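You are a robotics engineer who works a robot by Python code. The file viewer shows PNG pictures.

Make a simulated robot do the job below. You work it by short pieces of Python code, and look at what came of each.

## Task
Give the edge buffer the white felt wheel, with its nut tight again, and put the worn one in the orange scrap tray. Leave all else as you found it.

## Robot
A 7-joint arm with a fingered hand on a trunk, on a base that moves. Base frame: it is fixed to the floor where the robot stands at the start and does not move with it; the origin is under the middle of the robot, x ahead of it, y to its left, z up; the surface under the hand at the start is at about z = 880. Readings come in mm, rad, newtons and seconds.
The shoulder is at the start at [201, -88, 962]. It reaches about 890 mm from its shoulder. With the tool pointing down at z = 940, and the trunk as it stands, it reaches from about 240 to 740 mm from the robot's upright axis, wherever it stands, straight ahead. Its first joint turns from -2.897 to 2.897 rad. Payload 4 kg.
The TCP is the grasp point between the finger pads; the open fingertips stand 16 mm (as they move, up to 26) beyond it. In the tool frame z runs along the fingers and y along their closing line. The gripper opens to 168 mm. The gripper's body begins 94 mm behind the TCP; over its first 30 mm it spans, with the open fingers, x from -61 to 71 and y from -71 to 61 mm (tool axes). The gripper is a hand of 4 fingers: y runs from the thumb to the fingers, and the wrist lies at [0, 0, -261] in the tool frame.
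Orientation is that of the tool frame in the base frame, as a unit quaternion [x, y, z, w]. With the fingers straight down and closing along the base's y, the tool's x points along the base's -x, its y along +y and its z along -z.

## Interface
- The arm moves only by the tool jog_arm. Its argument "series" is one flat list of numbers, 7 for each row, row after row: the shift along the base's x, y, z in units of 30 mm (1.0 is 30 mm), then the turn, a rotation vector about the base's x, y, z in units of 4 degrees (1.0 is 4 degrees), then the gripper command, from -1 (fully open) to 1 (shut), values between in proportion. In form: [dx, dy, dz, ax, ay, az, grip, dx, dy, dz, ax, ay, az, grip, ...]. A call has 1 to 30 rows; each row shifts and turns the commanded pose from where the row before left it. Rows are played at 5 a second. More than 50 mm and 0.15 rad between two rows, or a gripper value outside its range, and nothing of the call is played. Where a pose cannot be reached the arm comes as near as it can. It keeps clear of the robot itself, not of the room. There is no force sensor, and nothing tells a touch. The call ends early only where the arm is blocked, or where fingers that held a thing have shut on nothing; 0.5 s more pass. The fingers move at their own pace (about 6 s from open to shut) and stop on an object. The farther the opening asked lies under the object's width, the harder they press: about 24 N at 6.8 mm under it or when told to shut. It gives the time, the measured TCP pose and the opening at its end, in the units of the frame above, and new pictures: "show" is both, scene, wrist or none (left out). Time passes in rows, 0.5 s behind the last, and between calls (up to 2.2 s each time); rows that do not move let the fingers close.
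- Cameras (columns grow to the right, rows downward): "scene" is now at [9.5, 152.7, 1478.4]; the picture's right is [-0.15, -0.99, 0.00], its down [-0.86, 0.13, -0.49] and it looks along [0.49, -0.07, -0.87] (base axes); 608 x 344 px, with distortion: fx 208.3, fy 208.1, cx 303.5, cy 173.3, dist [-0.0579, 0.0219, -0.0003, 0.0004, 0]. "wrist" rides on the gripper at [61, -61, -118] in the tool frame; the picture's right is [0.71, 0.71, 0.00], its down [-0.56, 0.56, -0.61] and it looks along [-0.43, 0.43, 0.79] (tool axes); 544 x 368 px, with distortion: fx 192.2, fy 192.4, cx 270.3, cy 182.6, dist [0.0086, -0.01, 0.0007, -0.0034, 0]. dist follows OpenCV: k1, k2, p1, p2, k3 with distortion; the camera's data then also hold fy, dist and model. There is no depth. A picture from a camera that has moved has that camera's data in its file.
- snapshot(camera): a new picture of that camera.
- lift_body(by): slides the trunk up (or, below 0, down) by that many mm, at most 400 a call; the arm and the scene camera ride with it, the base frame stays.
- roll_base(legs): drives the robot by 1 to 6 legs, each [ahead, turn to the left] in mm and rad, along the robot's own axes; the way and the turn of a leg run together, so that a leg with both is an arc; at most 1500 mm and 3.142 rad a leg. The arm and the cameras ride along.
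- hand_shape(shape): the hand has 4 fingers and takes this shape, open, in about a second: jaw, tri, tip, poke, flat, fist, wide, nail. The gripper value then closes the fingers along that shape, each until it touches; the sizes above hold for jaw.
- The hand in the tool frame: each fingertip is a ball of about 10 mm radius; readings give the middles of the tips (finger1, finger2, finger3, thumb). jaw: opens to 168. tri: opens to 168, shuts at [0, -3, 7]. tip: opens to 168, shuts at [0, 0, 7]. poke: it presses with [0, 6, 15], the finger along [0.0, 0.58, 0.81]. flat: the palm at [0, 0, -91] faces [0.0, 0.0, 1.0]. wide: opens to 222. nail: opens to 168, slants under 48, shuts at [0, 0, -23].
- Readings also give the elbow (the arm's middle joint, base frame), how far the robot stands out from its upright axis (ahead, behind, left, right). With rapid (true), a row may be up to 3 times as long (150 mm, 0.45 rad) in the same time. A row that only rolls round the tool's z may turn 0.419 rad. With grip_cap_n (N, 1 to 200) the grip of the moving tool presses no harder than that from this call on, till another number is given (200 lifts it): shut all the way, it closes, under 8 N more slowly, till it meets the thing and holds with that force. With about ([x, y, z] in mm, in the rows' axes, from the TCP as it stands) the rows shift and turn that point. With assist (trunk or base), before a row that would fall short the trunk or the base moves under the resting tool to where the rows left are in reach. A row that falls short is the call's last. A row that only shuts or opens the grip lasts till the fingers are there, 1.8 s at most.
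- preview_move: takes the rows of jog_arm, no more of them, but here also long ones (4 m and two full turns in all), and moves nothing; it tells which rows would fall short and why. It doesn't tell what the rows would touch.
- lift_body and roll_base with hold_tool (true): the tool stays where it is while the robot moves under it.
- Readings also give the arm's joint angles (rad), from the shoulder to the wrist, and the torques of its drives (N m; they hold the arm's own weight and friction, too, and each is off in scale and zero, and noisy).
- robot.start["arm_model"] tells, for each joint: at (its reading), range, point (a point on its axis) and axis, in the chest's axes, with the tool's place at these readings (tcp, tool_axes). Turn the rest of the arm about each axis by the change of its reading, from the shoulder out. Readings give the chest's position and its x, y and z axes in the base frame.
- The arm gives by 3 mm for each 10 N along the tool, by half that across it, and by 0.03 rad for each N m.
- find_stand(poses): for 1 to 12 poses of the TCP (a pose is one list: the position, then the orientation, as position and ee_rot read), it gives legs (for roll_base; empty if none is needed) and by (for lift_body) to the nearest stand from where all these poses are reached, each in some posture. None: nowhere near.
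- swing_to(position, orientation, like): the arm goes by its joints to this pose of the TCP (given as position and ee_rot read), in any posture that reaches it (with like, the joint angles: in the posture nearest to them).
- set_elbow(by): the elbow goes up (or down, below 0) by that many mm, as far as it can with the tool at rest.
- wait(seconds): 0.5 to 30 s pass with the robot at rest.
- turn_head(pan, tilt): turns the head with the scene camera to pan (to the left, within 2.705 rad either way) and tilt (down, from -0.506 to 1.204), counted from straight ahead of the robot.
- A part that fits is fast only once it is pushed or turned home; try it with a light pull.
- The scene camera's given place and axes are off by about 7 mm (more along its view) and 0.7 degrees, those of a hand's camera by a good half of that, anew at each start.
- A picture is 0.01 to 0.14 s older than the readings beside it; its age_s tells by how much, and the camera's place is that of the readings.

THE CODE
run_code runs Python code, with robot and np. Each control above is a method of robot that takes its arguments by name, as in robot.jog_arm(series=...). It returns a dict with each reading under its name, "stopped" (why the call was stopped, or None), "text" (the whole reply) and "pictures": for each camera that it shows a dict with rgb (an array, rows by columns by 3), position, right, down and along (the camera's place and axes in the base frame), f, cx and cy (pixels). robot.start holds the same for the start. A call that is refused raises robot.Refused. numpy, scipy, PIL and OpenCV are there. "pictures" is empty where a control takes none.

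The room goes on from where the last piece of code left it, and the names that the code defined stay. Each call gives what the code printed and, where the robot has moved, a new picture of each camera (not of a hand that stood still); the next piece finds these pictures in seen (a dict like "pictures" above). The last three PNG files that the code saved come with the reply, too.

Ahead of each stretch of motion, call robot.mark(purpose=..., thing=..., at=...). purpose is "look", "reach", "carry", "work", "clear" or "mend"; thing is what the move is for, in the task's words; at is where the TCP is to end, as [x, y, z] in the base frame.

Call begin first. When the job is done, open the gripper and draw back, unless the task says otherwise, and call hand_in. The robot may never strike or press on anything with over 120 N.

Request:
begin()

```text
The code runs in /workdir/runs/start0.
t: 0.0
position: [434.9, -115.7, 1124.9]
ee_rot: [0.0, 1.0, 0.0, 0.0]
grip_width: 168.0
shape: jaw
fingertips: [[92.8, 0.5, 6.7], [-0.8, 93.6, 7.3], [-93.2, 0.1, 6.6], [0.3, -92.6, 6.4]]
joint angles: [0.557, -0.435, -0.291, 1.7, 0.0, 1.733, -1.693]
joint torques: [-0.09, 0.18, -3.44, -9.43, 0.05, -0.06, -0.02]
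elbow: [160.3, -82.2, 1303.9]
trunk travel left (down, up): [-526.0, 64.0]
robot x, y, heading: [-2.2, 0.2, -0.001]
stands out: [540.0, 263.0, 267.0, 267.0]
chest position: [-0.6, 0.7, 1040.2]
chest axes: [[1.0, 0.0, 0.0], [0.0, 1.0, 0.0], [0.0, 0.0, 1.0]]
head pan, tilt: [-0.148, 1.054]
at 0 s; pictures: scene, wrist
```

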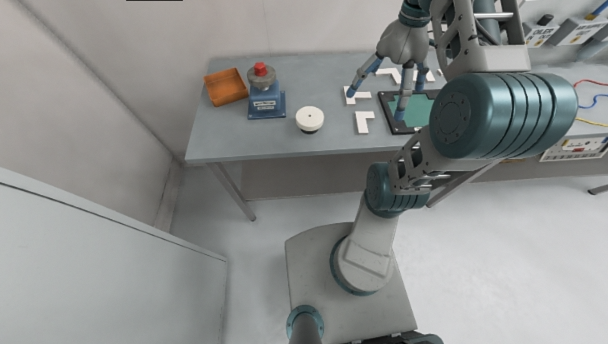

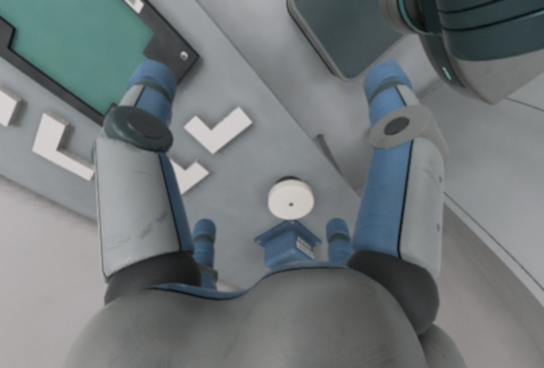

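```python
from PIL import Image
import cv2
print(robot.start.keys())
print(robot.start['text'])
print(robot.start['arm_model'])
for k,p in robot.start['pictures'].items():
    print(k,{a:b for a,b in p.items() if a!='rgb'})
def crop(p,box,s,name):
    im=Image.fromarray(p['rgb']).crop(box)
    im=im.resize((im.width*s,im.height*s),Image.BICUBIC); im.save(name)
P0=robot.start['pictures']
crop(P0['scene'],(190,45,340,145),8,'a.png')
crop(P0['wrist'],(230,160,350,280),8,'b.png')
crop(P0['scene'],(0,0,608,344),3,'c.png')
```

```text
dict_keys(['stopped', 'text', 't', 'position', 'ee_rot', 'grip_width', 'shape', 'fingertips', 'joint angles', 'joint torques', 'elbow', 'trunk travel left (down, up)', 'robot x, y, heading', 'stands out', 'chest position', 'chest axes', 'head pan, tilt', 'pictures', 'arm_model'])
t: 0.0
position: [434.9, -115.7, 1124.9]
ee_rot: [0.0, 1.0, 0.0, 0.0]
grip_width: 168.0
shape: jaw
fingertips: [[92.8, 0.5, 6.7], [-0.8, 93.6, 7.3], [-93.2, 0.1, 6.6], [0.3, -92.6, 6.4]]
joint angles: [0.557, -0.435, -0.291, 1.7, 0.0, 1.733, -1.693]
joint torques: [-0.09, 0.18, -3.44, -9.43, 0.05, -0.06, -0.02]
elbow: [160.3, -82.2, 1303.9]
trunk travel left (down, up): [-526.0, 64.0]
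robot x, y, heading: [-2.2, 0.2, -0.001]
stands out: [540.0, 263.0, 267.0, 267.0]
chest position: [-0.6, 0.7, 1040.2]
chest axes: [[1.0, 0.0, 0.0], [0.0, 1.0, 0.0], [0.0, 0.0, 1.0]]
head pan, tilt: [-0.148, 1.054]
{'at': [0.55676, -0.43389, -0.29164, 1.69943, -0.00035, 1.73381, -1.69349], 'range': [[-2.86234, 2.86234], [-2.35619, 2.35619], [-1.46608, 2.05949], [0.03491, 2.56563], [-1.46608, 1.46608], [-2.00713, 2.00713], [-3.00197, 3.00197]], 'point': [[60.0, 0.0, -159.7], [200.9, -87.7, -79.7], [200.9, -87.7, 0.1], [160.3, -82.7, 261.6], [361.6, -107.6, 331.4], [435.0, -116.6, 343.6], [435.0, -116.6, 273.6]], 'axis': [[0.0, 0.0, -1.0], [0.0, 0.0, -1.0], [0.1226, 0.9925, 0.0], [0.1226, 0.9925, 0.0], [0.1611, -0.0199, -0.9867], [0.1223, 0.9925, 0.0], [0.0, 0.0, -1.0]], 'slides': [False, False, False, False, False, False, False], 'tcp': [434.9, -116.6, 82.8], 'tool_axes': [[-1.0, 0.0, 0.0], [0.0, 1.0, 0.0], [0.0, 0.0, -1.0]]}
scene {'position': array([   9.5,  152.7, 1478.4]), 'right': array([-0.1481, -0.989 ,  0.    ]), 'down': array([-0.8597,  0.1287, -0.4943]), 'along': array([ 0.4889, -0.0732, -0.8693]), 'f': 208.3, 'cx': 303.5, 'cy': 173.3, 'fy': 208.1, 'dist': array([-0.0579,  0.0219, -0.0003,  0.0004,  0.    ]), 'model': 'radial', 'age_s': 0.054}
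wrist {'position': array([ 374.5, -179.4, 1243.4]), 'right': array([-7.076e-01,  7.066e-01,  1.000e-04]), 'down': array([0.5579, 0.5585, 0.6139]), 'along': array([ 0.4337,  0.4345, -0.7893]), 'f': 192.2, 'cx': 270.3, 'cy': 182.6, 'fy': 192.4, 'dist': array([ 0.0086, -0.01  ,  0.0007, -0.0034,  0.    ]), 'model': 'radial', 'age_s': 0.038}
at 0 s; pictures: a.png, b.png, c.png
```

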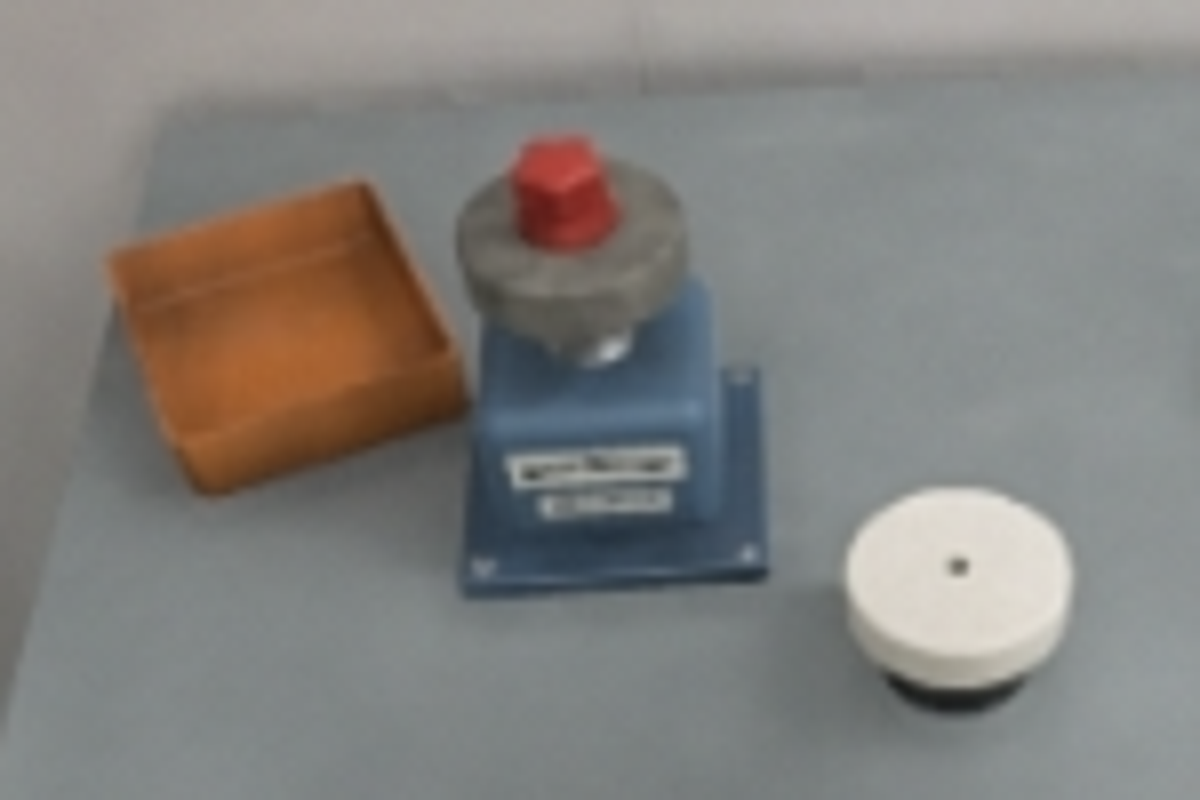

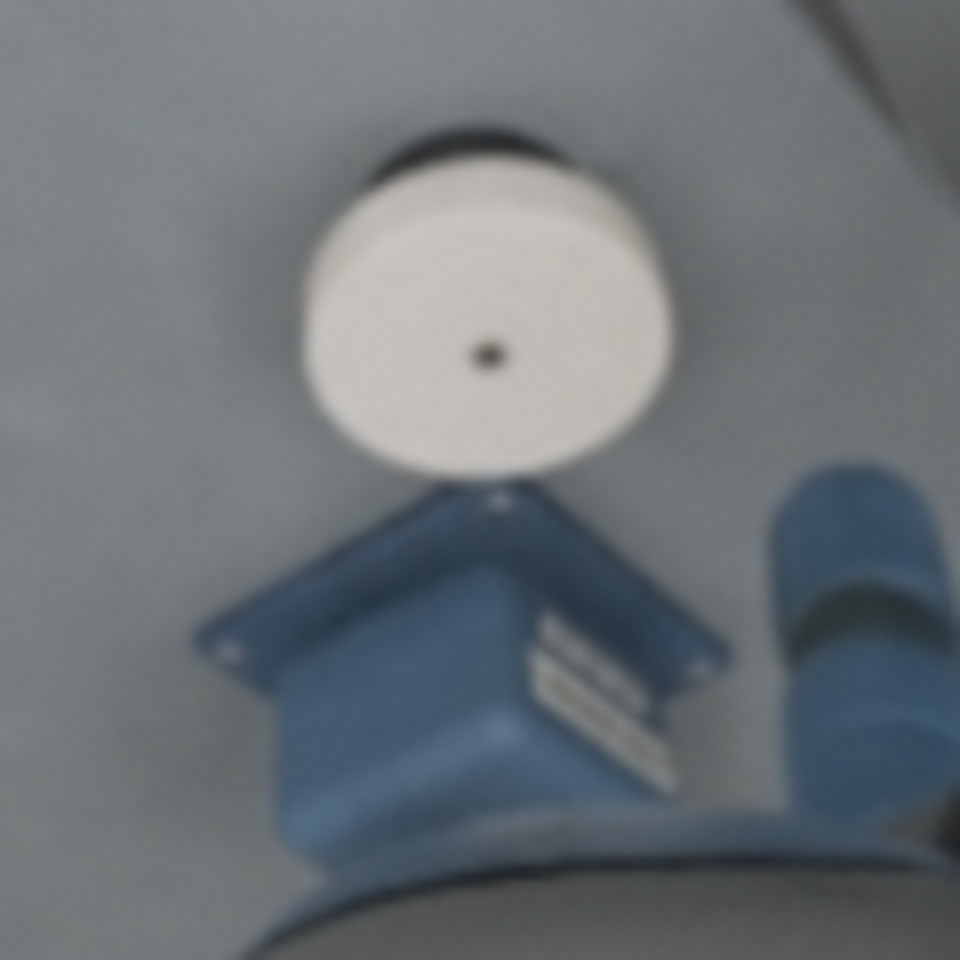

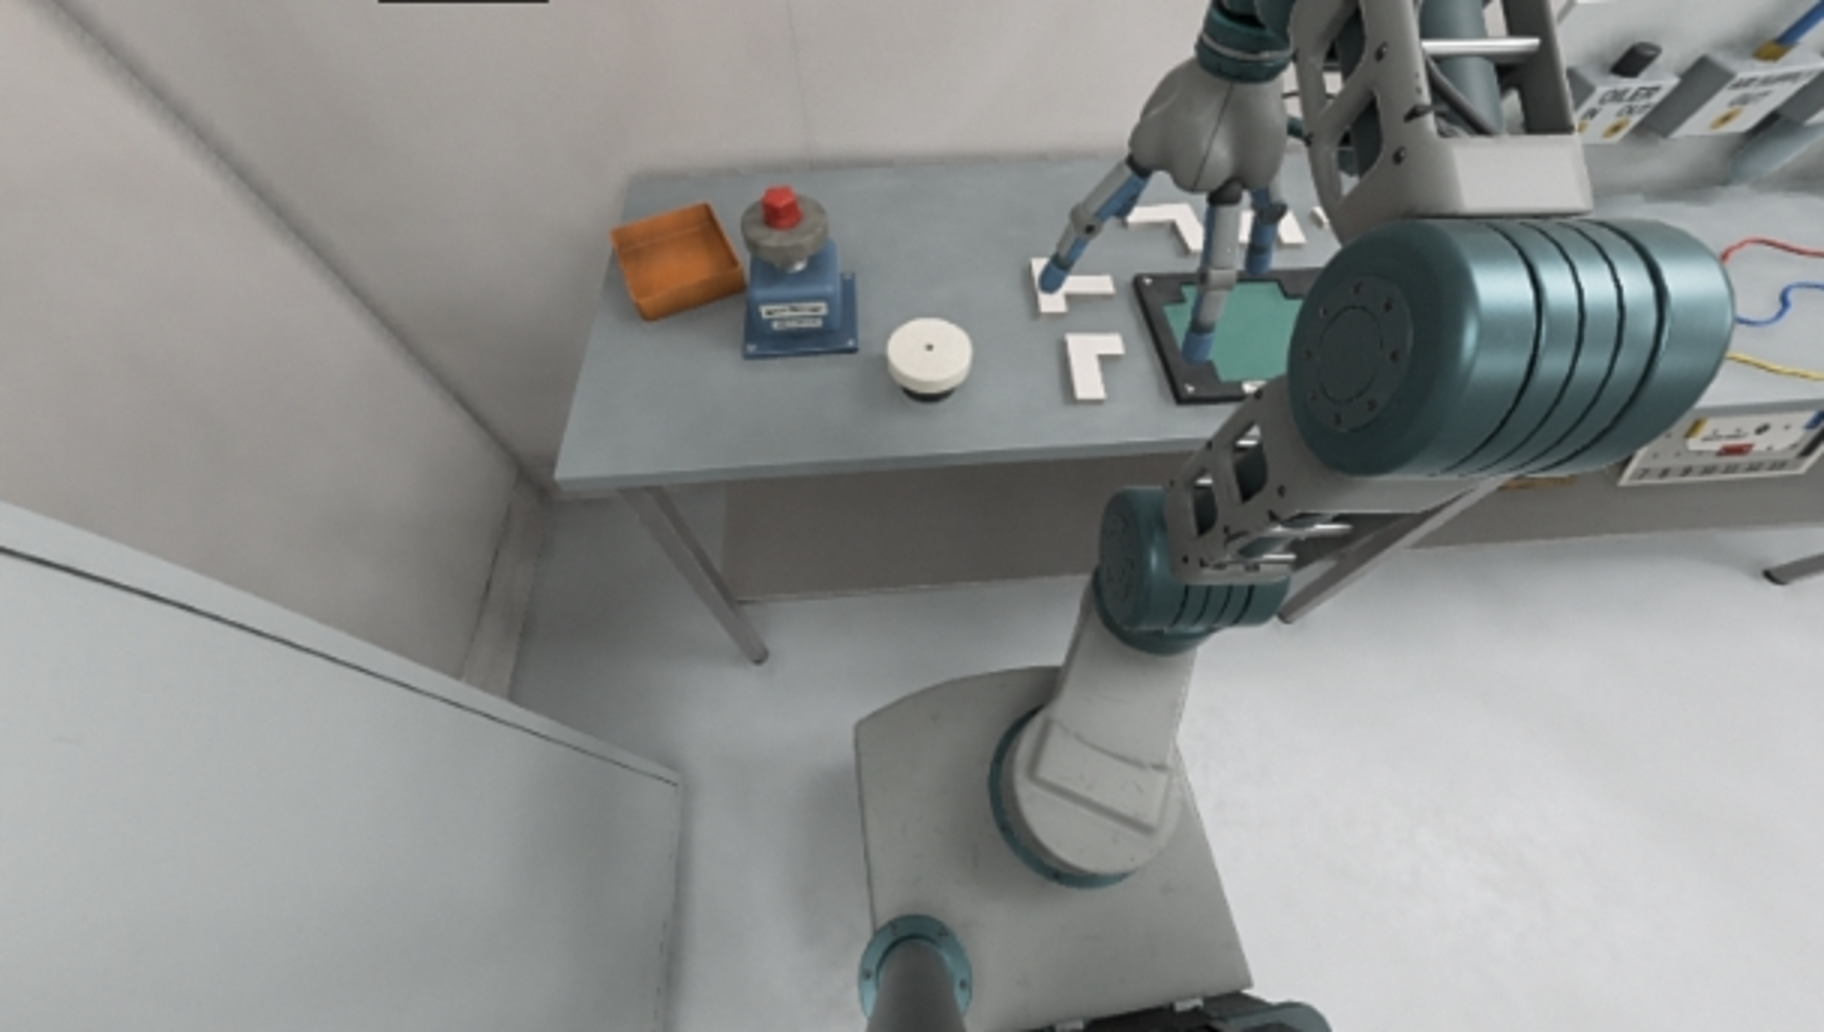

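```python
from scipy.spatial.transform import Rotation as Rot
from scipy.optimize import least_squares
np.set_printoptions(precision=2,suppress=True)
def K(p): return np.array([[p['f'],0,p['cx']],[0,p.get('fy',p['f']),p['cy']],[0,0,1.]])
def RM(p): return np.array([p['right'],p['down'],p['along']])
def ray(p,u,v):
    x=cv2.undistortPoints(np.array([[[u,v]]],float),K(p),np.array(p['dist'],float))[0,0]
    d=RM(p).T@np.array([x[0],x[1],1.]); return np.array(p['position'],float),d/np.linalg.norm(d)
def onz(p,u,v,z):
    o,d=ray(p,u,v); return o+d*(z-o[2])/d[2]
def proj(p,X):
    X=np.atleast_2d(np.array(X,float)); c=(X-p['position'])@RM(p).T
    return cv2.projectPoints(c,np.zeros(3),np.zeros(3),K(p),np.array(p['dist'],float))[0][:,0]
def tri(obs):
    A=np.zeros((3,3));b=np.zeros(3);rs=[ray(*o) for o in obs]
    for o,d in rs:
        M=np.eye(3)-np.outer(d,d);A+=M;b+=M@o
    X=np.linalg.solve(A,b)
    return X,[np.linalg.norm(np.cross(X-o,d)) for o,d in rs]
def uc(box,s,x,y): return (box[0]+(x+.5)/s-.5, box[1]+(y+.5)/s-.5)
S=P0['scene'];W=P0['wrist']
a=lambda x,y:(S,*uc((190,45),8,x,y)); b=lambda x,y:(W,*uc((230,160),8,x,y))
print('white hole',tri([a(958,566),b(488,355)]))
print('screw FR',tri([a(748,553),b(499,499)]))
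print('screw FL',tri([a(484,568),b(699,668)]))
print('screw BR',tri([a(741,376),b(229,654)]))
for z in (880,886,890): print(z,[onz(*a(*q),z) for q in [(748,553),(484,568),(741,376)]])
for z in (1000,1020,1040,1060,1080): print(z,onz(*a(556,160),z),onz(*a(572,228),z))
print('tray',[onz(*a(*q),920) for q in [(108,258),(365,178),(457,350),(178,445)]],[onz(*a(*q),880) for q in [(205,495),(470,408)]])
print('table',[onz(S,*uc((0,0),3,*q),880) for q in [(556,478),(632,178),(1190,437),(1100,155)]])
```

```text
white hole (array([544.2 ,  53.53, 945.06]), [np.float64(4.0866768918738465), np.float64(4.086676891873823)])
screw FR (array([613.06, 143.38, 899.03]), [np.float64(3.6030897975469136), np.float64(3.603089797546694)])
screw FL (array([623.99, 270.28, 897.54]), [np.float64(3.2351471952590938), np.float64(3.235147195259079)])
screw BR (array([735.55, 134.17, 903.6 ]), [np.float64(3.081884890715234), np.float64(3.081884890715186)])
880 [array([627.67, 142.26, 880.  ]), array([637.81, 272.72, 880.  ]), array([760.25, 133.12, 880.  ])]
886 [array([621.47, 142.36, 886.  ]), array([631.51, 271.51, 886.  ]), array([752.72, 133.32, 886.  ])]
890 [array([617.34, 142.43, 890.  ]), array([627.31, 270.71, 890.  ]), array([747.71, 133.45, 890.  ])]
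1000 [ 780.44  210.34 1000.  ] [ 725.56  204.88 1000.  ]
1020 [ 748.21  207.93 1020.  ] [ 695.63  202.7  1020.  ]
1040 [ 715.98  205.52 1040.  ] [ 665.69  200.51 1040.  ]
1060 [ 683.75  203.11 1060.  ] [ 635.76  198.33 1060.  ]
1080 [ 651.52  200.7  1080.  ] [ 605.82  196.15 1080.  ]
tray [array([862.24, 463.84, 920.  ]), array([910.52, 326.6 , 920.  ]), array([753.25, 276.12, 920.  ]), array([704.62, 413.65, 920.  ])] [array([713.54, 415.28, 880.  ]), array([757.68, 278.34, 880.  ])]
table [array([464.5 , 504.42, 880.  ]), array([1063.13,  464.54,  880.  ]), array([ 411.56, -247.46,  880.  ]), array([1009.17, -321.96,  880.  ])]
at 0 s; pictures: none, as the robot has not moved
```

```python
q=[0,1,0,0]
poses=[[685,202,1140]+q,[685,202,1020]+q,[807,370,920]+q,[807,370,1020]+q,[544,53,930]+q,[560,200,900]+q]
r=robot.find_stand(poses=poses); print(r['text'] if r else r)
print('door',onz(S,226,260,0),onz(S,222,343,0),'leg',onz(S,252,219,0),onz(S,428,206,0))
for z in (300,800,850): print(z,[onz(S,*uc((0,0),3,*q_),z) for q_ in [(856,722),(950,680),(1050,667),(1178,750),(1250,985),(872,920)]])
robot.mark(purpose='look',thing='edge buffer',at=[435,-116,1125])
r=robot.turn_head(pan=0.1,tilt=0.45); print(r['text'])
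S1=r['pictures']['scene']
crop(S1,(0,0,608,344),3,'c.png')
```

```text
legs: [[0.0, 0.927], [375.0, 0.0], [0.0, -0.927]]
by: 0.0
door [256.89 640.29   0.  ] [-194.49  654.49    0.  ] leg [516.67 456.98   0.  ] [ 416.06 -868.27    0.  ]
300 [array([265.15, 217.93, 300.  ]), array([316.89,  32.69, 300.  ]), array([ 312.57, -162.13,  300.  ]), array([ 125.63, -354.85,  300.  ]), array([-232.14, -345.59,  300.  ]), array([-52.95, 226.77, 300.  ])]
800 [array([156.68, 190.25, 800.  ]), array([186.46,  83.61, 800.  ]), array([183.97, -28.55, 800.  ]), array([  76.35, -139.5 ,  800.  ]), array([-129.61, -134.16,  800.  ]), array([-26.45, 195.34, 800.  ])]
850 [array([145.83, 187.49, 850.  ]), array([173.42,  88.7 , 850.  ]), array([171.12, -15.19, 850.  ]), array([  71.43, -117.96,  850.  ]), array([-119.36, -113.02,  850.  ]), array([-23.8, 192.2, 850. ])]
t: 1.4
position: [434.9, -115.7, 1124.9]
ee_rot: [0.0, 1.0, 0.0, 0.0]
grip_width: 168.0
shape: jaw
fingertips: [[92.8, 0.5, 6.7], [-0.8, 93.6, 7.3], [-93.2, 0.1, 6.6], [0.3, -92.6, 6.4]]
joint angles: [0.557, -0.435, -0.291, 1.7, 0.0, 1.733, -1.693]
joint torques: [-0.09, 0.13, -3.37, -9.41, -0.01, -0.06, -0.01]
elbow: [160.3, -82.2, 1303.9]
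trunk travel left (down, up): [-526.0, 64.0]
robot x, y, heading: [-2.2, 0.2, -0.001]
stands out: [540.0, 263.0, 267.0, 267.0]
chest position: [-0.6, 0.7, 1040.2]
chest axes: [[1.0, 0.0, 0.0], [0.0, 1.0, 0.0], [0.0, 0.0, 1.0]]
head pan, tilt: [0.099, 0.449]
at 1 s; pictures: scene, wrist, c.png
```

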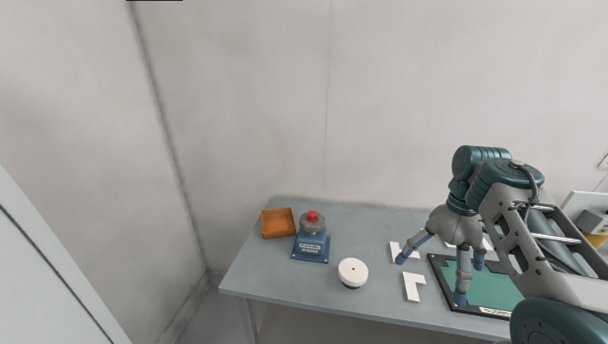

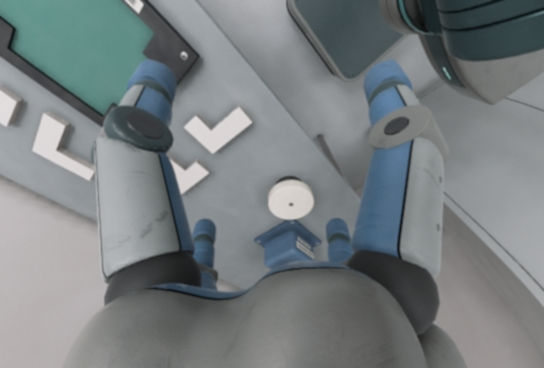

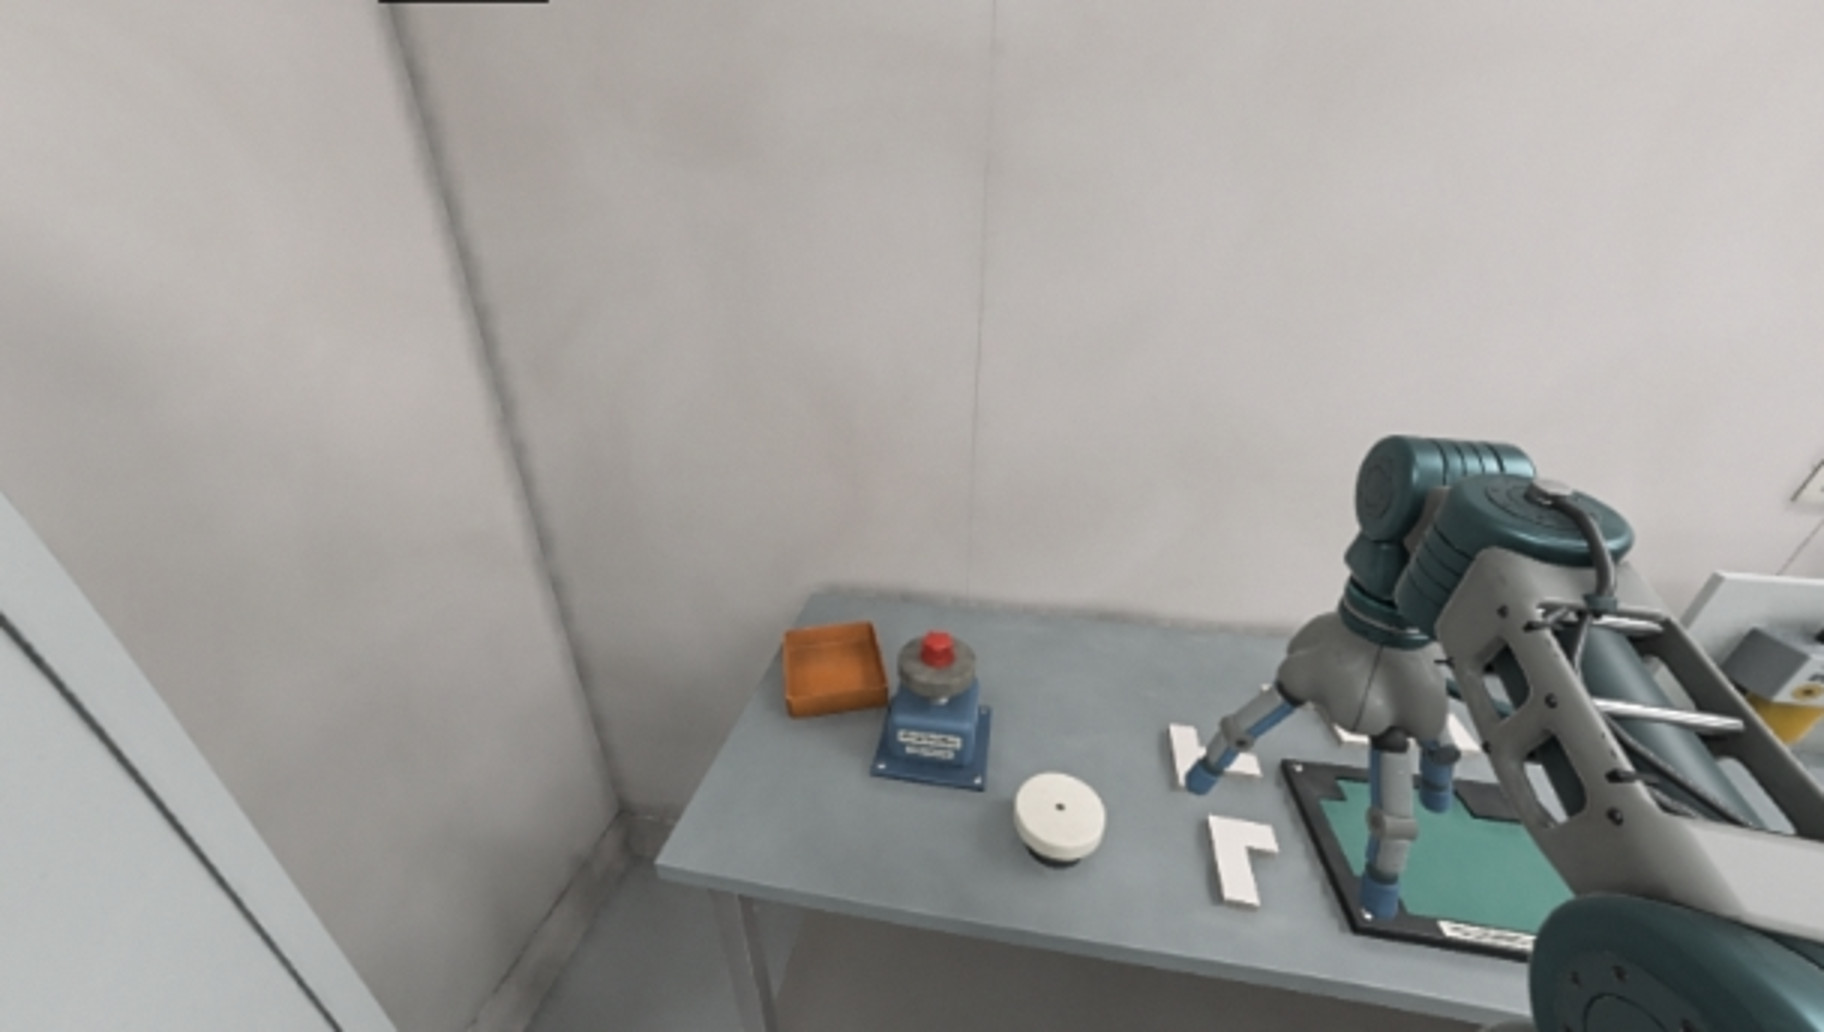

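```python
robot.mark(purpose='reach',thing='nut of the edge buffer',at=[565,59,1125])
r=robot.roll_base(legs=[[0,0.93],[218,0],[0,-0.93]]); print(r['text'])
S2=r['pictures']['scene']; last=r
W2=robot.snapshot(camera='wrist')['pictures']['wrist']
c=proj(S2,[685,202,980])[0].astype(int); print(c)
crop(S2,(c[0]-90,c[1]-50,c[0]+90,c[1]+80),8,'a.png')
crop(W2,(0,0,544,368),3,'b.png')
```

```text
t: 7.8
position: [564.6, 56.3, 1123.9]
ee_rot: [-0.001, 1.0, 0.0, 0.0]
grip_width: 168.0
shape: jaw
fingertips: [[92.8, 0.5, 6.7], [-0.8, 93.6, 7.3], [-93.2, 0.1, 6.6], [0.3, -92.6, 6.4]]
joint angles: [0.557, -0.435, -0.291, 1.7, 0.0, 1.733, -1.693]
joint torques: [0.14, 0.52, -3.64, -9.08, -0.09, -0.13, 0.05]
elbow: [290.8, 87.8, 1305.4]
trunk travel left (down, up): [-526.0, 64.0]
robot x, y, heading: [130.5, 170.6, -0.002]
stands out: [540.0, 257.0, 267.0, 267.0]
chest position: [129.3, 171.6, 1042.4]
chest axes: [[1.0, 0.0014, 0.0], [-0.0014, 1.0, -0.0001], [0.0, 0.0001, 1.0]]
head pan, tilt: [0.099, 0.449]
[361 256]
at 8 s; pictures: scene, wrist, a.png, b.png
```

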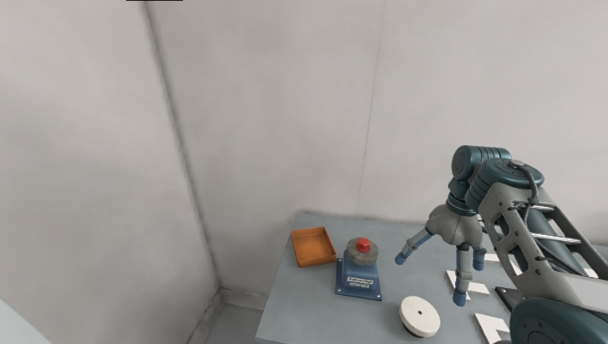

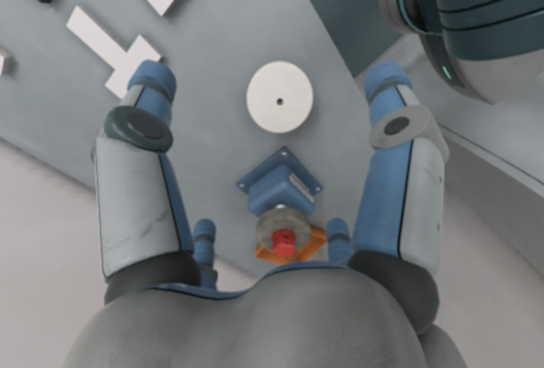

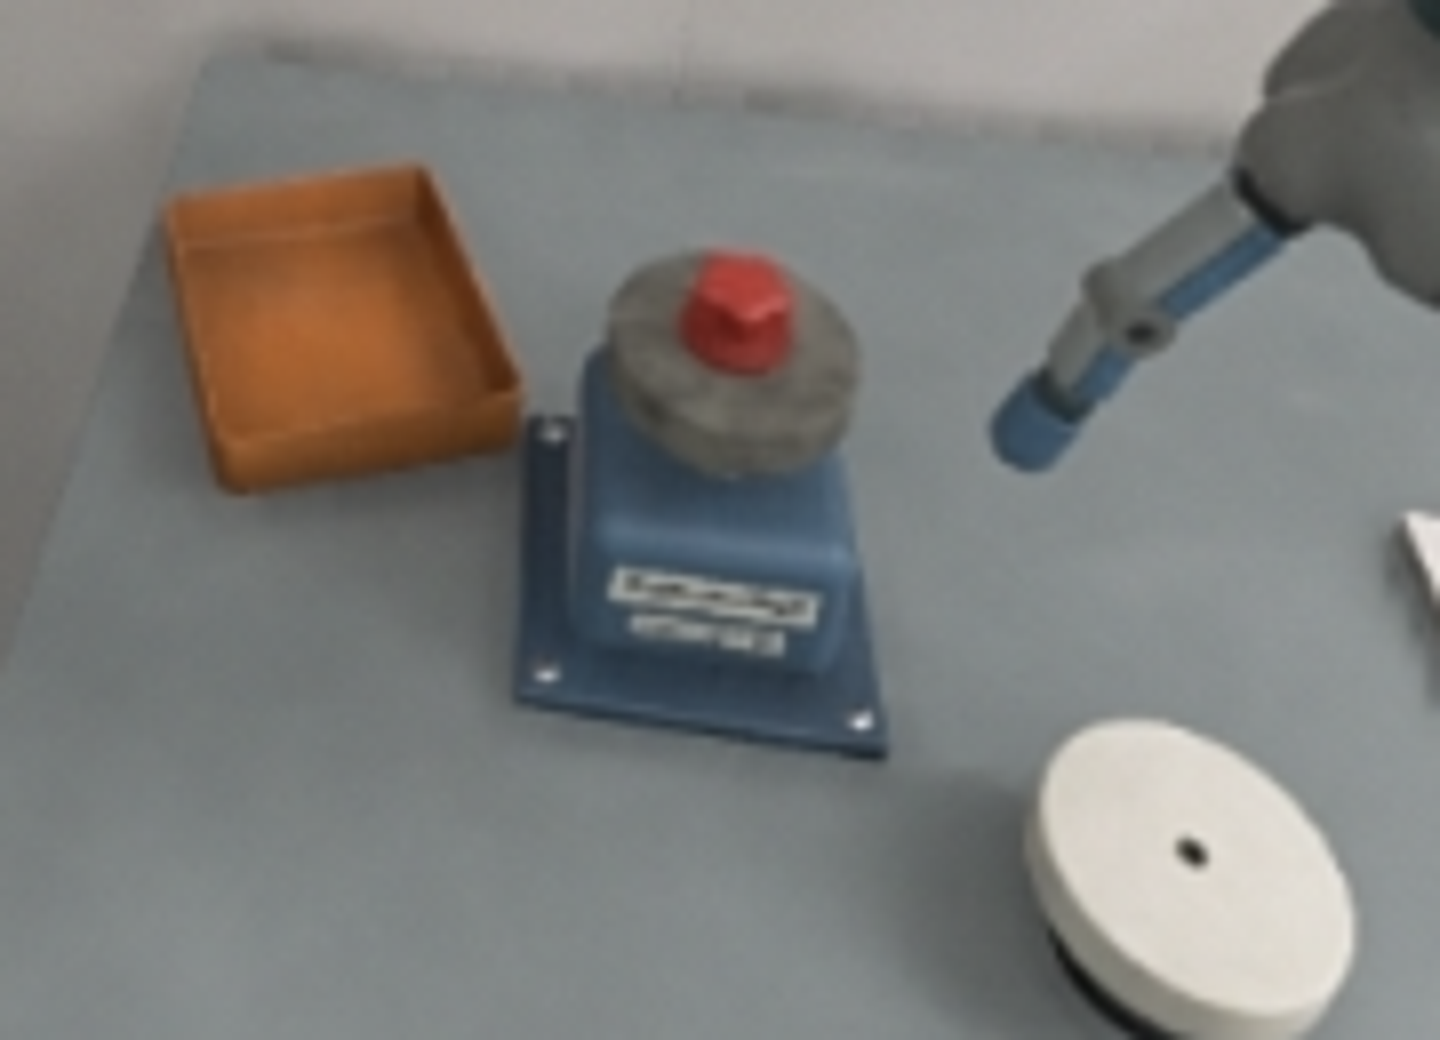

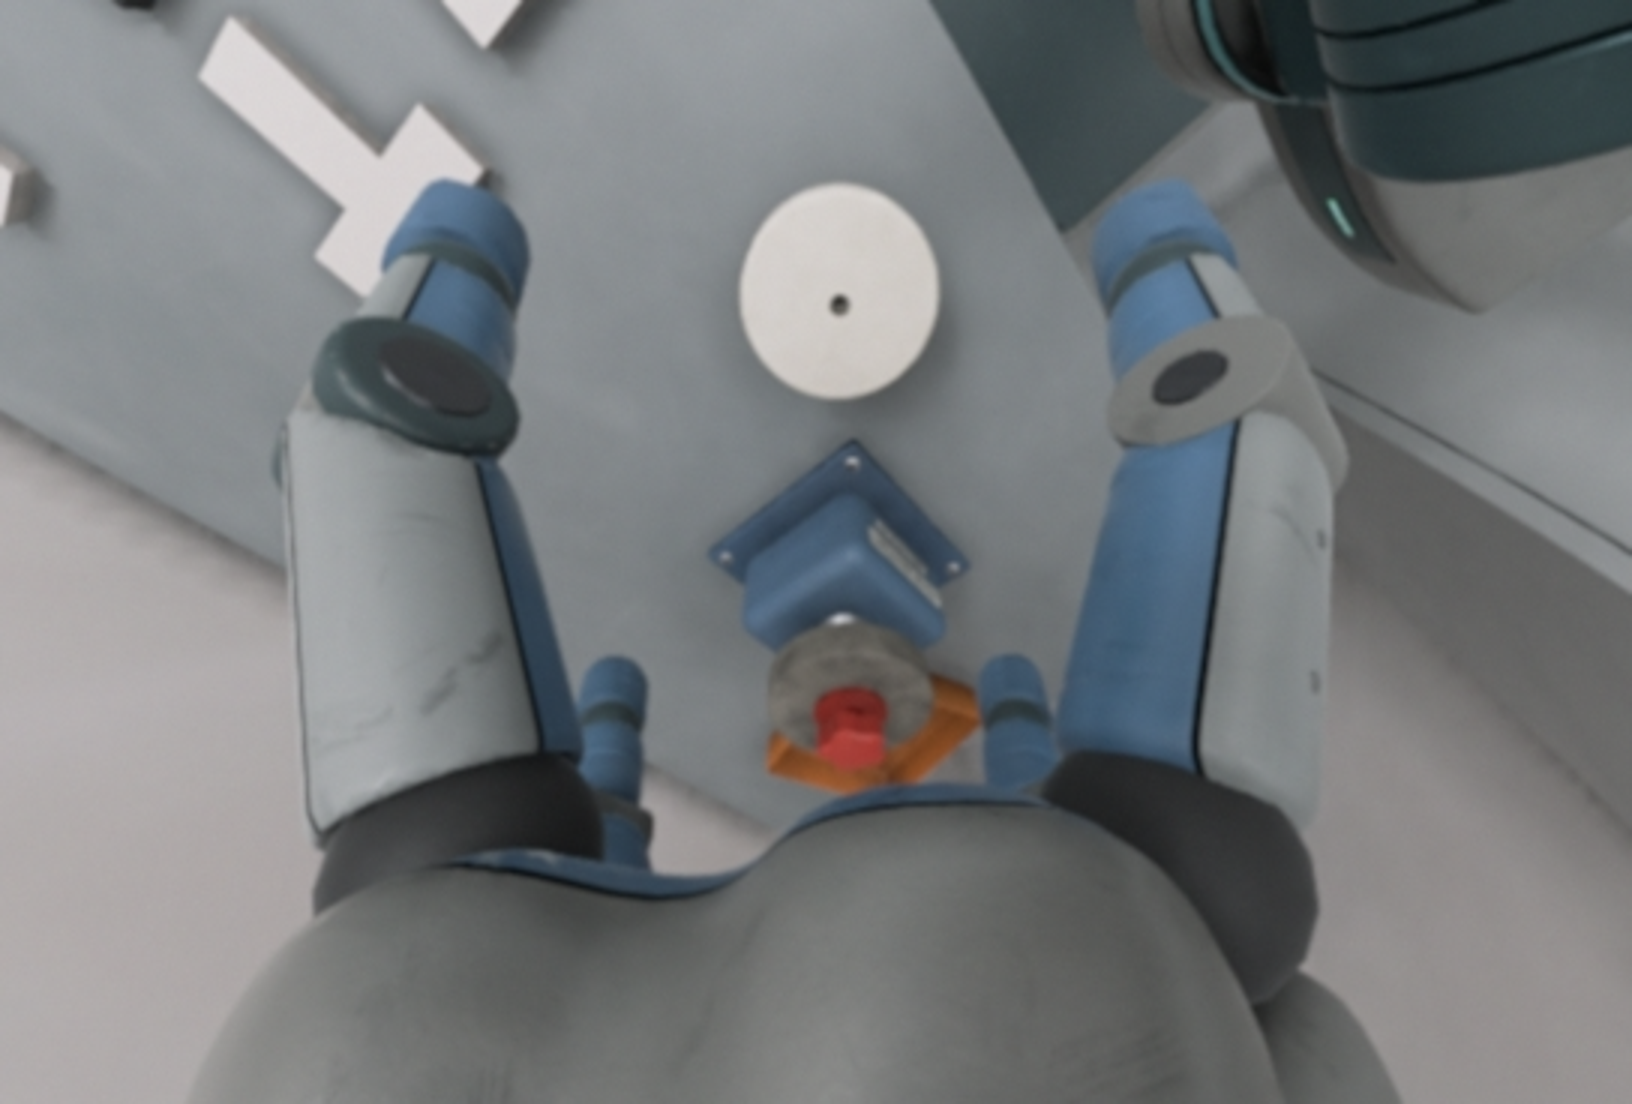

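```python
def blob(p,uv,sign,r=3):
    g=p['rgb'].astype(float).mean(2)*sign
    u,v=int(round(uv[0])),int(round(uv[1]))
    w=g[v-r:v+r+1,u-r:u+r+1]; j,i=np.unravel_index(w.argmax(),w.shape); u+=i-r; v+=j-r
    rr=2 if sign>0 else 4
    w=g[v-rr:v+rr+1,u-rr:u+rr+1]; w=np.clip(w-(w.max()+np.median(w))/2,0,None)
    from scipy import ndimage as ni
    l,_=ni.label(w>0); w=w*(l==l[rr,rr])
    y,x=np.mgrid[-rr:rr+1,-rr:rr+1]; return (u+(w*x).sum()/w.sum(), v+(w*y).sum()/w.sum())
views={'S0':(S,'s'),'W0':(W,'w'),'S1':(S1,'s'),'S2':(S2,'s'),'W2':(W2,'w')}
obs=[]
def add(vn,box,s,d):
    for k,xy in d.items(): obs.append((vn,k,uc(box,s,*xy)))
add('S0',(190,45),8,dict(hole=(958,566),FR=(748,553),FL=(484,568),BR=(741,376),nut=(557,163)))
add('W0',(230,160),8,dict(hole=(488,355),FR=(499,499),FL=(699,668),BR=(229,654)))
add('S1',(0,0),3,dict(hole=(1060,806),FR=(978,780),FL=(881,766),BR=(984,712),nut=(938,640)))
add('S2',(271,206),8,dict(hole=(1191,852),FR=(861,720),FL=(546,672),BL=(554,431),nut=(743,283)))
add('W2',(0,0),3,dict(hole=(839,304),FR=(853,461),FL=(953,567),BR=(726,556),nut=(852,748)))
def corr(p,e):
    q=dict(p); R=RM(p); R2=Rot.from_rotvec(e[3:]).as_matrix()@R
    q['position']=np.array(p['position'])+R.T@e[:3]; q['right'],q['down'],q['along']=R2; return q
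E={'s':np.zeros(6),'w':np.zeros(6)}; PT={}
def ba(verbose=True):
    names=sorted({o[1] for o in obs})
    X0=[tri([(views[v][0],*uv) for v,k,uv in obs if k==n])[0] for n in names]
    vn=sorted({o[0] for o in obs})
    def f(x):
        e={'s':x[:6],'w':x[6:12]}; X=x[12:12+3*len(names)].reshape(-1,3); V=x[12+3*len(names):].reshape(-1,6)
        cs={v:corr(views[v][0],e[views[v][1]]+V[i]) for i,v in enumerate(vn)}
        res=[(proj(cs[v],X[names.index(k)])[0]-uv)/0.35 for v,k,uv in obs]
        return np.concatenate(res+[x[:3]/[4,4,7],x[3:6]/.009,x[6:9]/[2.5,2.5,4],x[9:12]/.005,(V/[.7,.7,.7,.0012,.0012,.0012]).ravel()])
    s=least_squares(f,np.concatenate([np.zeros(12),np.ravel(X0),np.zeros(6*len(vn))]),x_scale='jac')
    sd=np.sqrt(np.diag(np.linalg.inv(s.jac.T@s.jac)))
    E['s']=s.x[:6];E['w']=s.x[6:12]
    for i,n in enumerate(names):
        PT[n]=s.x[12+3*i:15+3*i]; print(n,PT[n],sd[12+3*i:15+3*i])
    V=s.x[12+3*len(names):].reshape(-1,6)
    global CV; CV={v:corr(views[v][0],E[views[v][1]]+V[i]) for i,v in enumerate(vn)}
    print('Es',E['s']*[1,1,1,57.3,57.3,57.3],'Ew',E['w']*[1,1,1,57.3,57.3,57.3],'rms px',np.sqrt(np.mean(s.fun[:2*len(obs)]**2))*.35)
    return s
s=ba()
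crop(W2,(245,195,325,275),12,'a.png')
```

```text
BL [ 12933.25  -1343.98 -12450.19] [3.45e+09 4.57e+08 3.78e+09]
BR [748.04 143.96 892.49] [4.15 3.28 4.87]
FL [629.64 278.28 891.77] [3.54 3.18 4.46]
FR [621.53 151.91 891.15] [3.36 3.04 4.35]
hole [550.7   60.1  938.27] [2.96 2.84 3.91]
nut [ 689.89  211.83 1056.2 ] [3.41 2.98 3.63]
Es [-1.6  -2.35  6.03 -0.17  0.44  0.45] Ew [-0.09 -0.72 -0.89 -0.15 -0.01 -0.01] rms px 0.118785956740599
at 8 s; pictures: a.png
```

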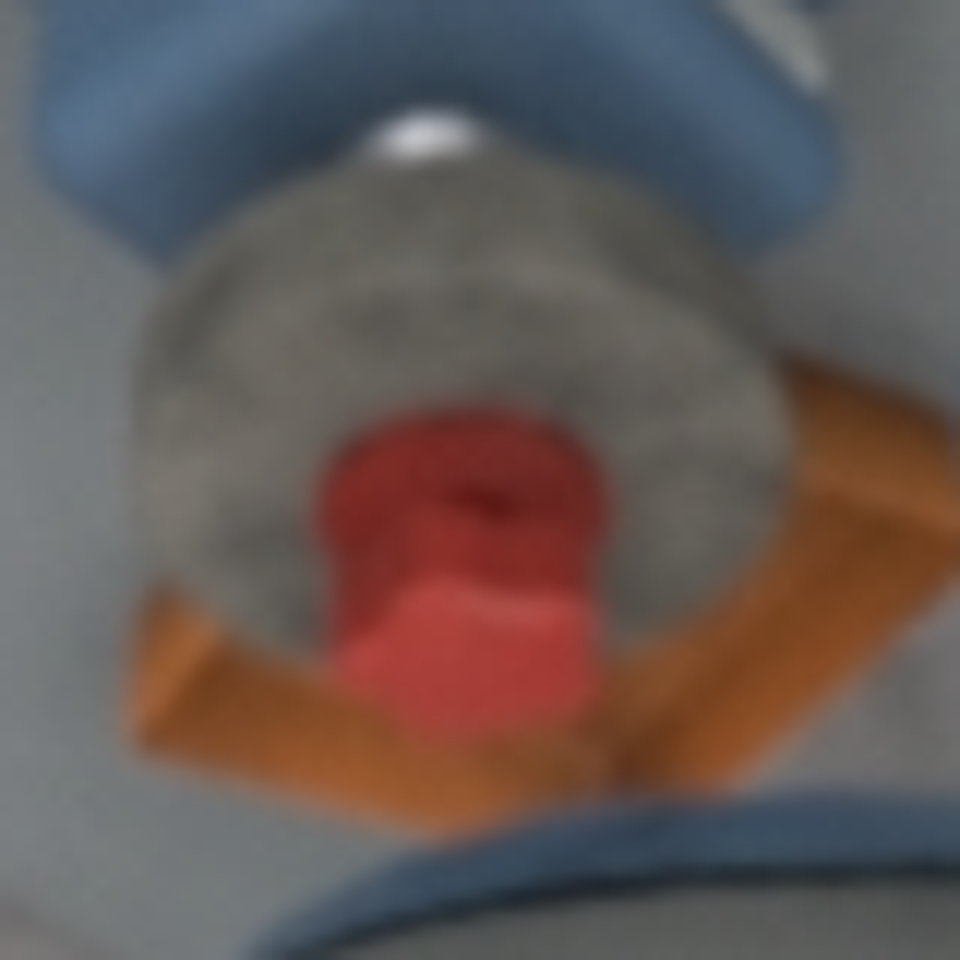

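```python
obs=[o for o in obs if o[1]!='BL']
c=CV['W2']; u=lambda x,y:uc((245,195),12,x,y)
print('hex',[onz(c,*u(*q_),1056)[:2]-PT['nut'][:2] for q_ in [(330,660),(428,578),(585,597),(600,690),(420,745)]])
for z in (1020,1025,1030): print(z,[onz(c,*u(*q_),z)[:2]-PT['nut'][:2] for q_ in [(133,450),(797,470),(470,262),(315,510),(610,510),(465,403)]])
def G(w): return float(np.clip(1-2*w/168,-1,1))
cmd=dict(p=np.array(last['position'],float),yaw=0.0,g=-1.0)
def toolR(r): return Rot.from_quat(r['ee_rot']).as_matrix()
def yaw_of(r):
    R=toolR(r); return np.degrees(np.arctan2(-R[1,0],-R[0,0]))
def rep(r):
    R=toolR(r)
    print('t',r['t'],'pos',r['position'],'cmd',cmd['p'],'yaw %.1f/%.1f'%(yaw_of(r),cmd['yaw']),'zax',np.round(R[:,2],4).tolist(),'w',r['grip_width'],'stop',r['stopped'])
    print('  tips',r['fingertips'],'\n  q',r['joint angles'],'tq',r['joint torques'])
def mkrows(wps,step=30,ang=8):
    rows=[];p=cmd['p'].copy();y=cmd['yaw'];g=cmd['g']
    for wp in wps:
        p2=np.array(wp.get('p',p),float);y2=wp.get('yaw',y);g=wp.get('g',g)
        n=wp.get('n') or max(1,int(np.ceil(max(np.linalg.norm(p2-p)/wp.get('step',step),abs(y2-y)/wp.get('ang',ang))-1e-9)))
        rows+=[[*((p2-p)/n/30),0,0,(y2-y)/n/4,g]]*n; p,y=p2,y2
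    return rows,p,y,g
def go(*wps,show='both',quiet=False,**kw):
    global last
    rows,p,y,g=mkrows(wps); assert len(rows)<=30,len(rows)
    if show: kw['show']=show
    r=robot.jog_arm(series=[float(x) for x in np.ravel(rows)],**kw)
    cmd.update(p=p,yaw=y,g=g); last=r
    if not quiet or r['stopped']: rep(r)
    if r['stopped']: print(r['text'])
    return r
def pv(*wps):
    rows=mkrows([dict(w,n=w.get('n',2)) for w in wps])[0]
    print(robot.preview_move(series=[float(x) for x in np.ravel(rows)])['text'])
pv(dict(p=[565,218,1000],yaw=-49),dict(p=[600,215,1100],yaw=-120),dict(p=[690,212,1120],yaw=-220),dict(p=[690,212,1040]),dict(p=[760,300,1080]),dict(p=[810,378,1000]),dict(p=[810,378,905]))
robot.mark(purpose='reach',thing='nut of the edge buffer',at=[690,212,1048])
r=go(dict(p=[562,218,1010],yaw=-49,g=G(85),n=8))
W3=r['pictures']['wrist'];S3=r['pictures']['scene']
crop(W3,(200,110,350,290),7,'a.png')
```

```text
hex [array([ 14.97, -12.59]), array([ -7.8 , -16.81]), array([-20.01,   1.6 ]), array([-7.  , 20.04]), array([20.71, 12.04])]
1020 [array([ 35.89, -33.86]), array([-32.85,  42.12]), array([-28.77, -28.35]), array([26.72, -3.63]), array([-5.95, 29.24]), array([-7.39, -6.05])]
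1025 [array([ 30.94, -37.99]), array([-36.27,  36.29]), array([-32.28, -32.61]), array([21.97, -8.43]), array([-9.97, 23.69]), array([-11.37, -10.81])]
1030 [array([ 25.98, -42.12]), array([-39.68,  30.46]), array([-35.78, -36.86]), array([ 17.22, -13.24]), array([-13.99,  18.15]), array([-15.36, -15.56])]
every row is in reach
fingertips at the last pose, as now bent (base frame): [[881.0, 318.0, 898.0], [750.0, 306.0, 898.0], [739.0, 437.0, 898.0], [870.0, 449.0, 898.0]]
t 9.9 pos [562.0, 216.8, 1012.1] cmd [ 562.  218. 1010.] yaw -48.7/-49.0 zax [0.0028, -0.0035, -1.0] w 84.2 stop None
  tips [[50.8, 0.0, 7.2], [0.2, 51.1, 6.9], [-51.0, -0.4, 7.0], [-0.2, -51.6, 5.4]] 
  q [0.042, -0.291, -0.424, 2.199, 0.014, 1.365, -0.482] tq [-0.08, 0.41, -2.36, -9.78, -0.04, -0.07, 0.04]
at 10 s; pictures: scene, wrist, a.png
```

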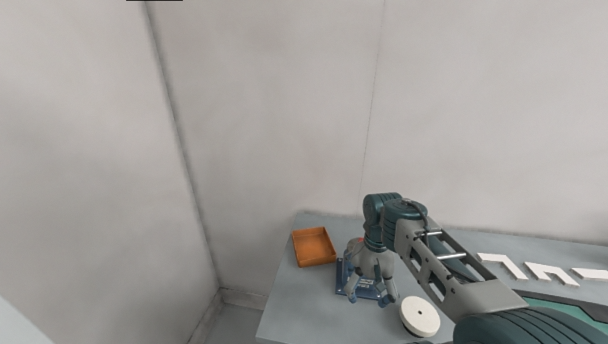

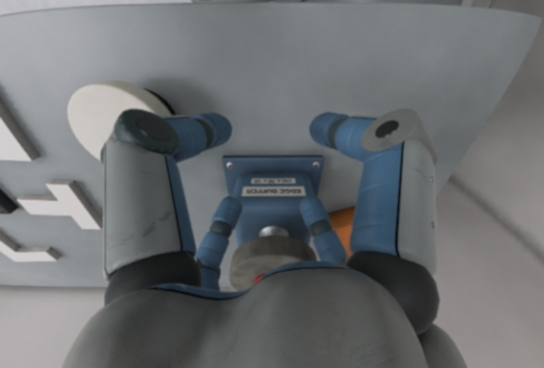

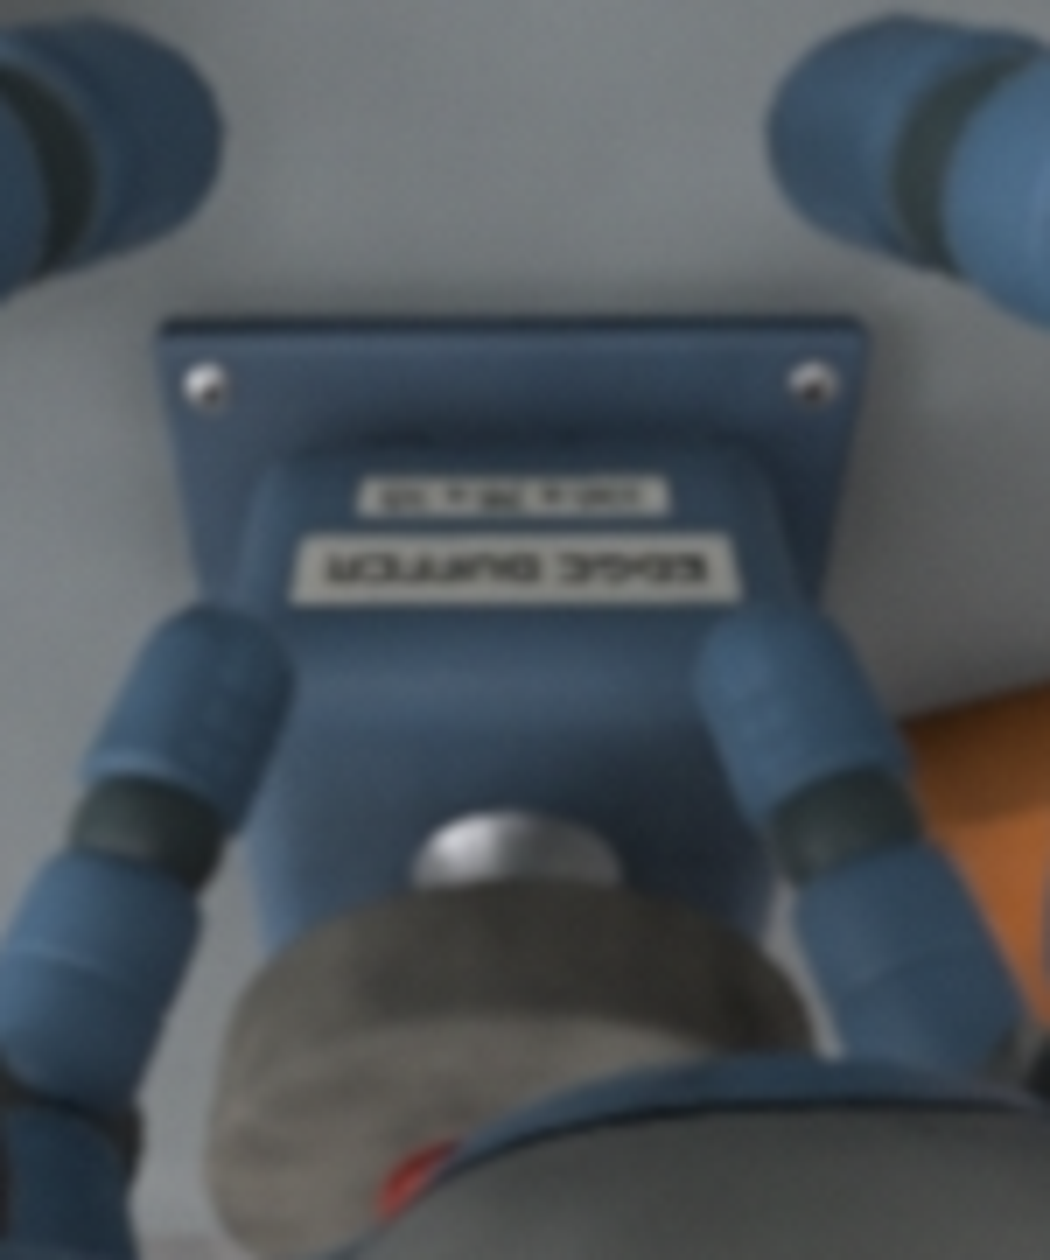

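```python
views['W3']=(W3,'w'); add('W3',(200,110),7,dict(FR=(206,387),FL=(813,385)))
r=go(dict(p=[570,217,1070],yaw=-85,n=5),dict(p=[640,214,1100],yaw=-150,n=8))
W4=r['pictures']['wrist']
r=go(dict(p=[690,212,1085],yaw=-222,g=G(70),n=9))
W5=r['pictures']['wrist'];S5=r['pictures']['scene']
crop(W4,(150,50,390,290),5,'a.png')
crop(W5,(180,70,360,250),7,'b.png')
```

```text
t 13.0 pos [641.8, 212.8, 1101.2] cmd [ 640.  214. 1100.] yaw -150.0/-150.0 zax [-0.0019, -0.0005, -1.0] w 84.4 stop None
  tips [[51.7, 0.3, 6.0], [0.2, 51.1, 6.9], [-51.8, -0.3, 7.6], [0.5, -51.7, 7.4]] 
  q [-0.209, 0.194, -0.108, 1.611, -0.002, 1.641, 1.068] tq [-0.06, 0.15, -5.57, -9.24, -0.08, -0.15, -0.04]
t 15.3 pos [691.4, 212.2, 1084.9] cmd [ 690.  212. 1085.] yaw 138.1/-222.0 zax [-0.0044, -0.0004, -1.0] w 68.9 stop None
  tips [[43.7, -0.3, 7.4], [0.1, 44.2, 6.9], [-44.1, 0.8, 7.0], [-0.2, -44.0, 7.3]] 
  q [-0.353, 0.412, 0.105, 1.424, -0.04, 1.616, 2.286] tq [-0.59, -0.28, -8.06, -9.37, 0.06, -0.18, -0.04]
at 15 s; pictures: scene, wrist, a.png, b.png
```

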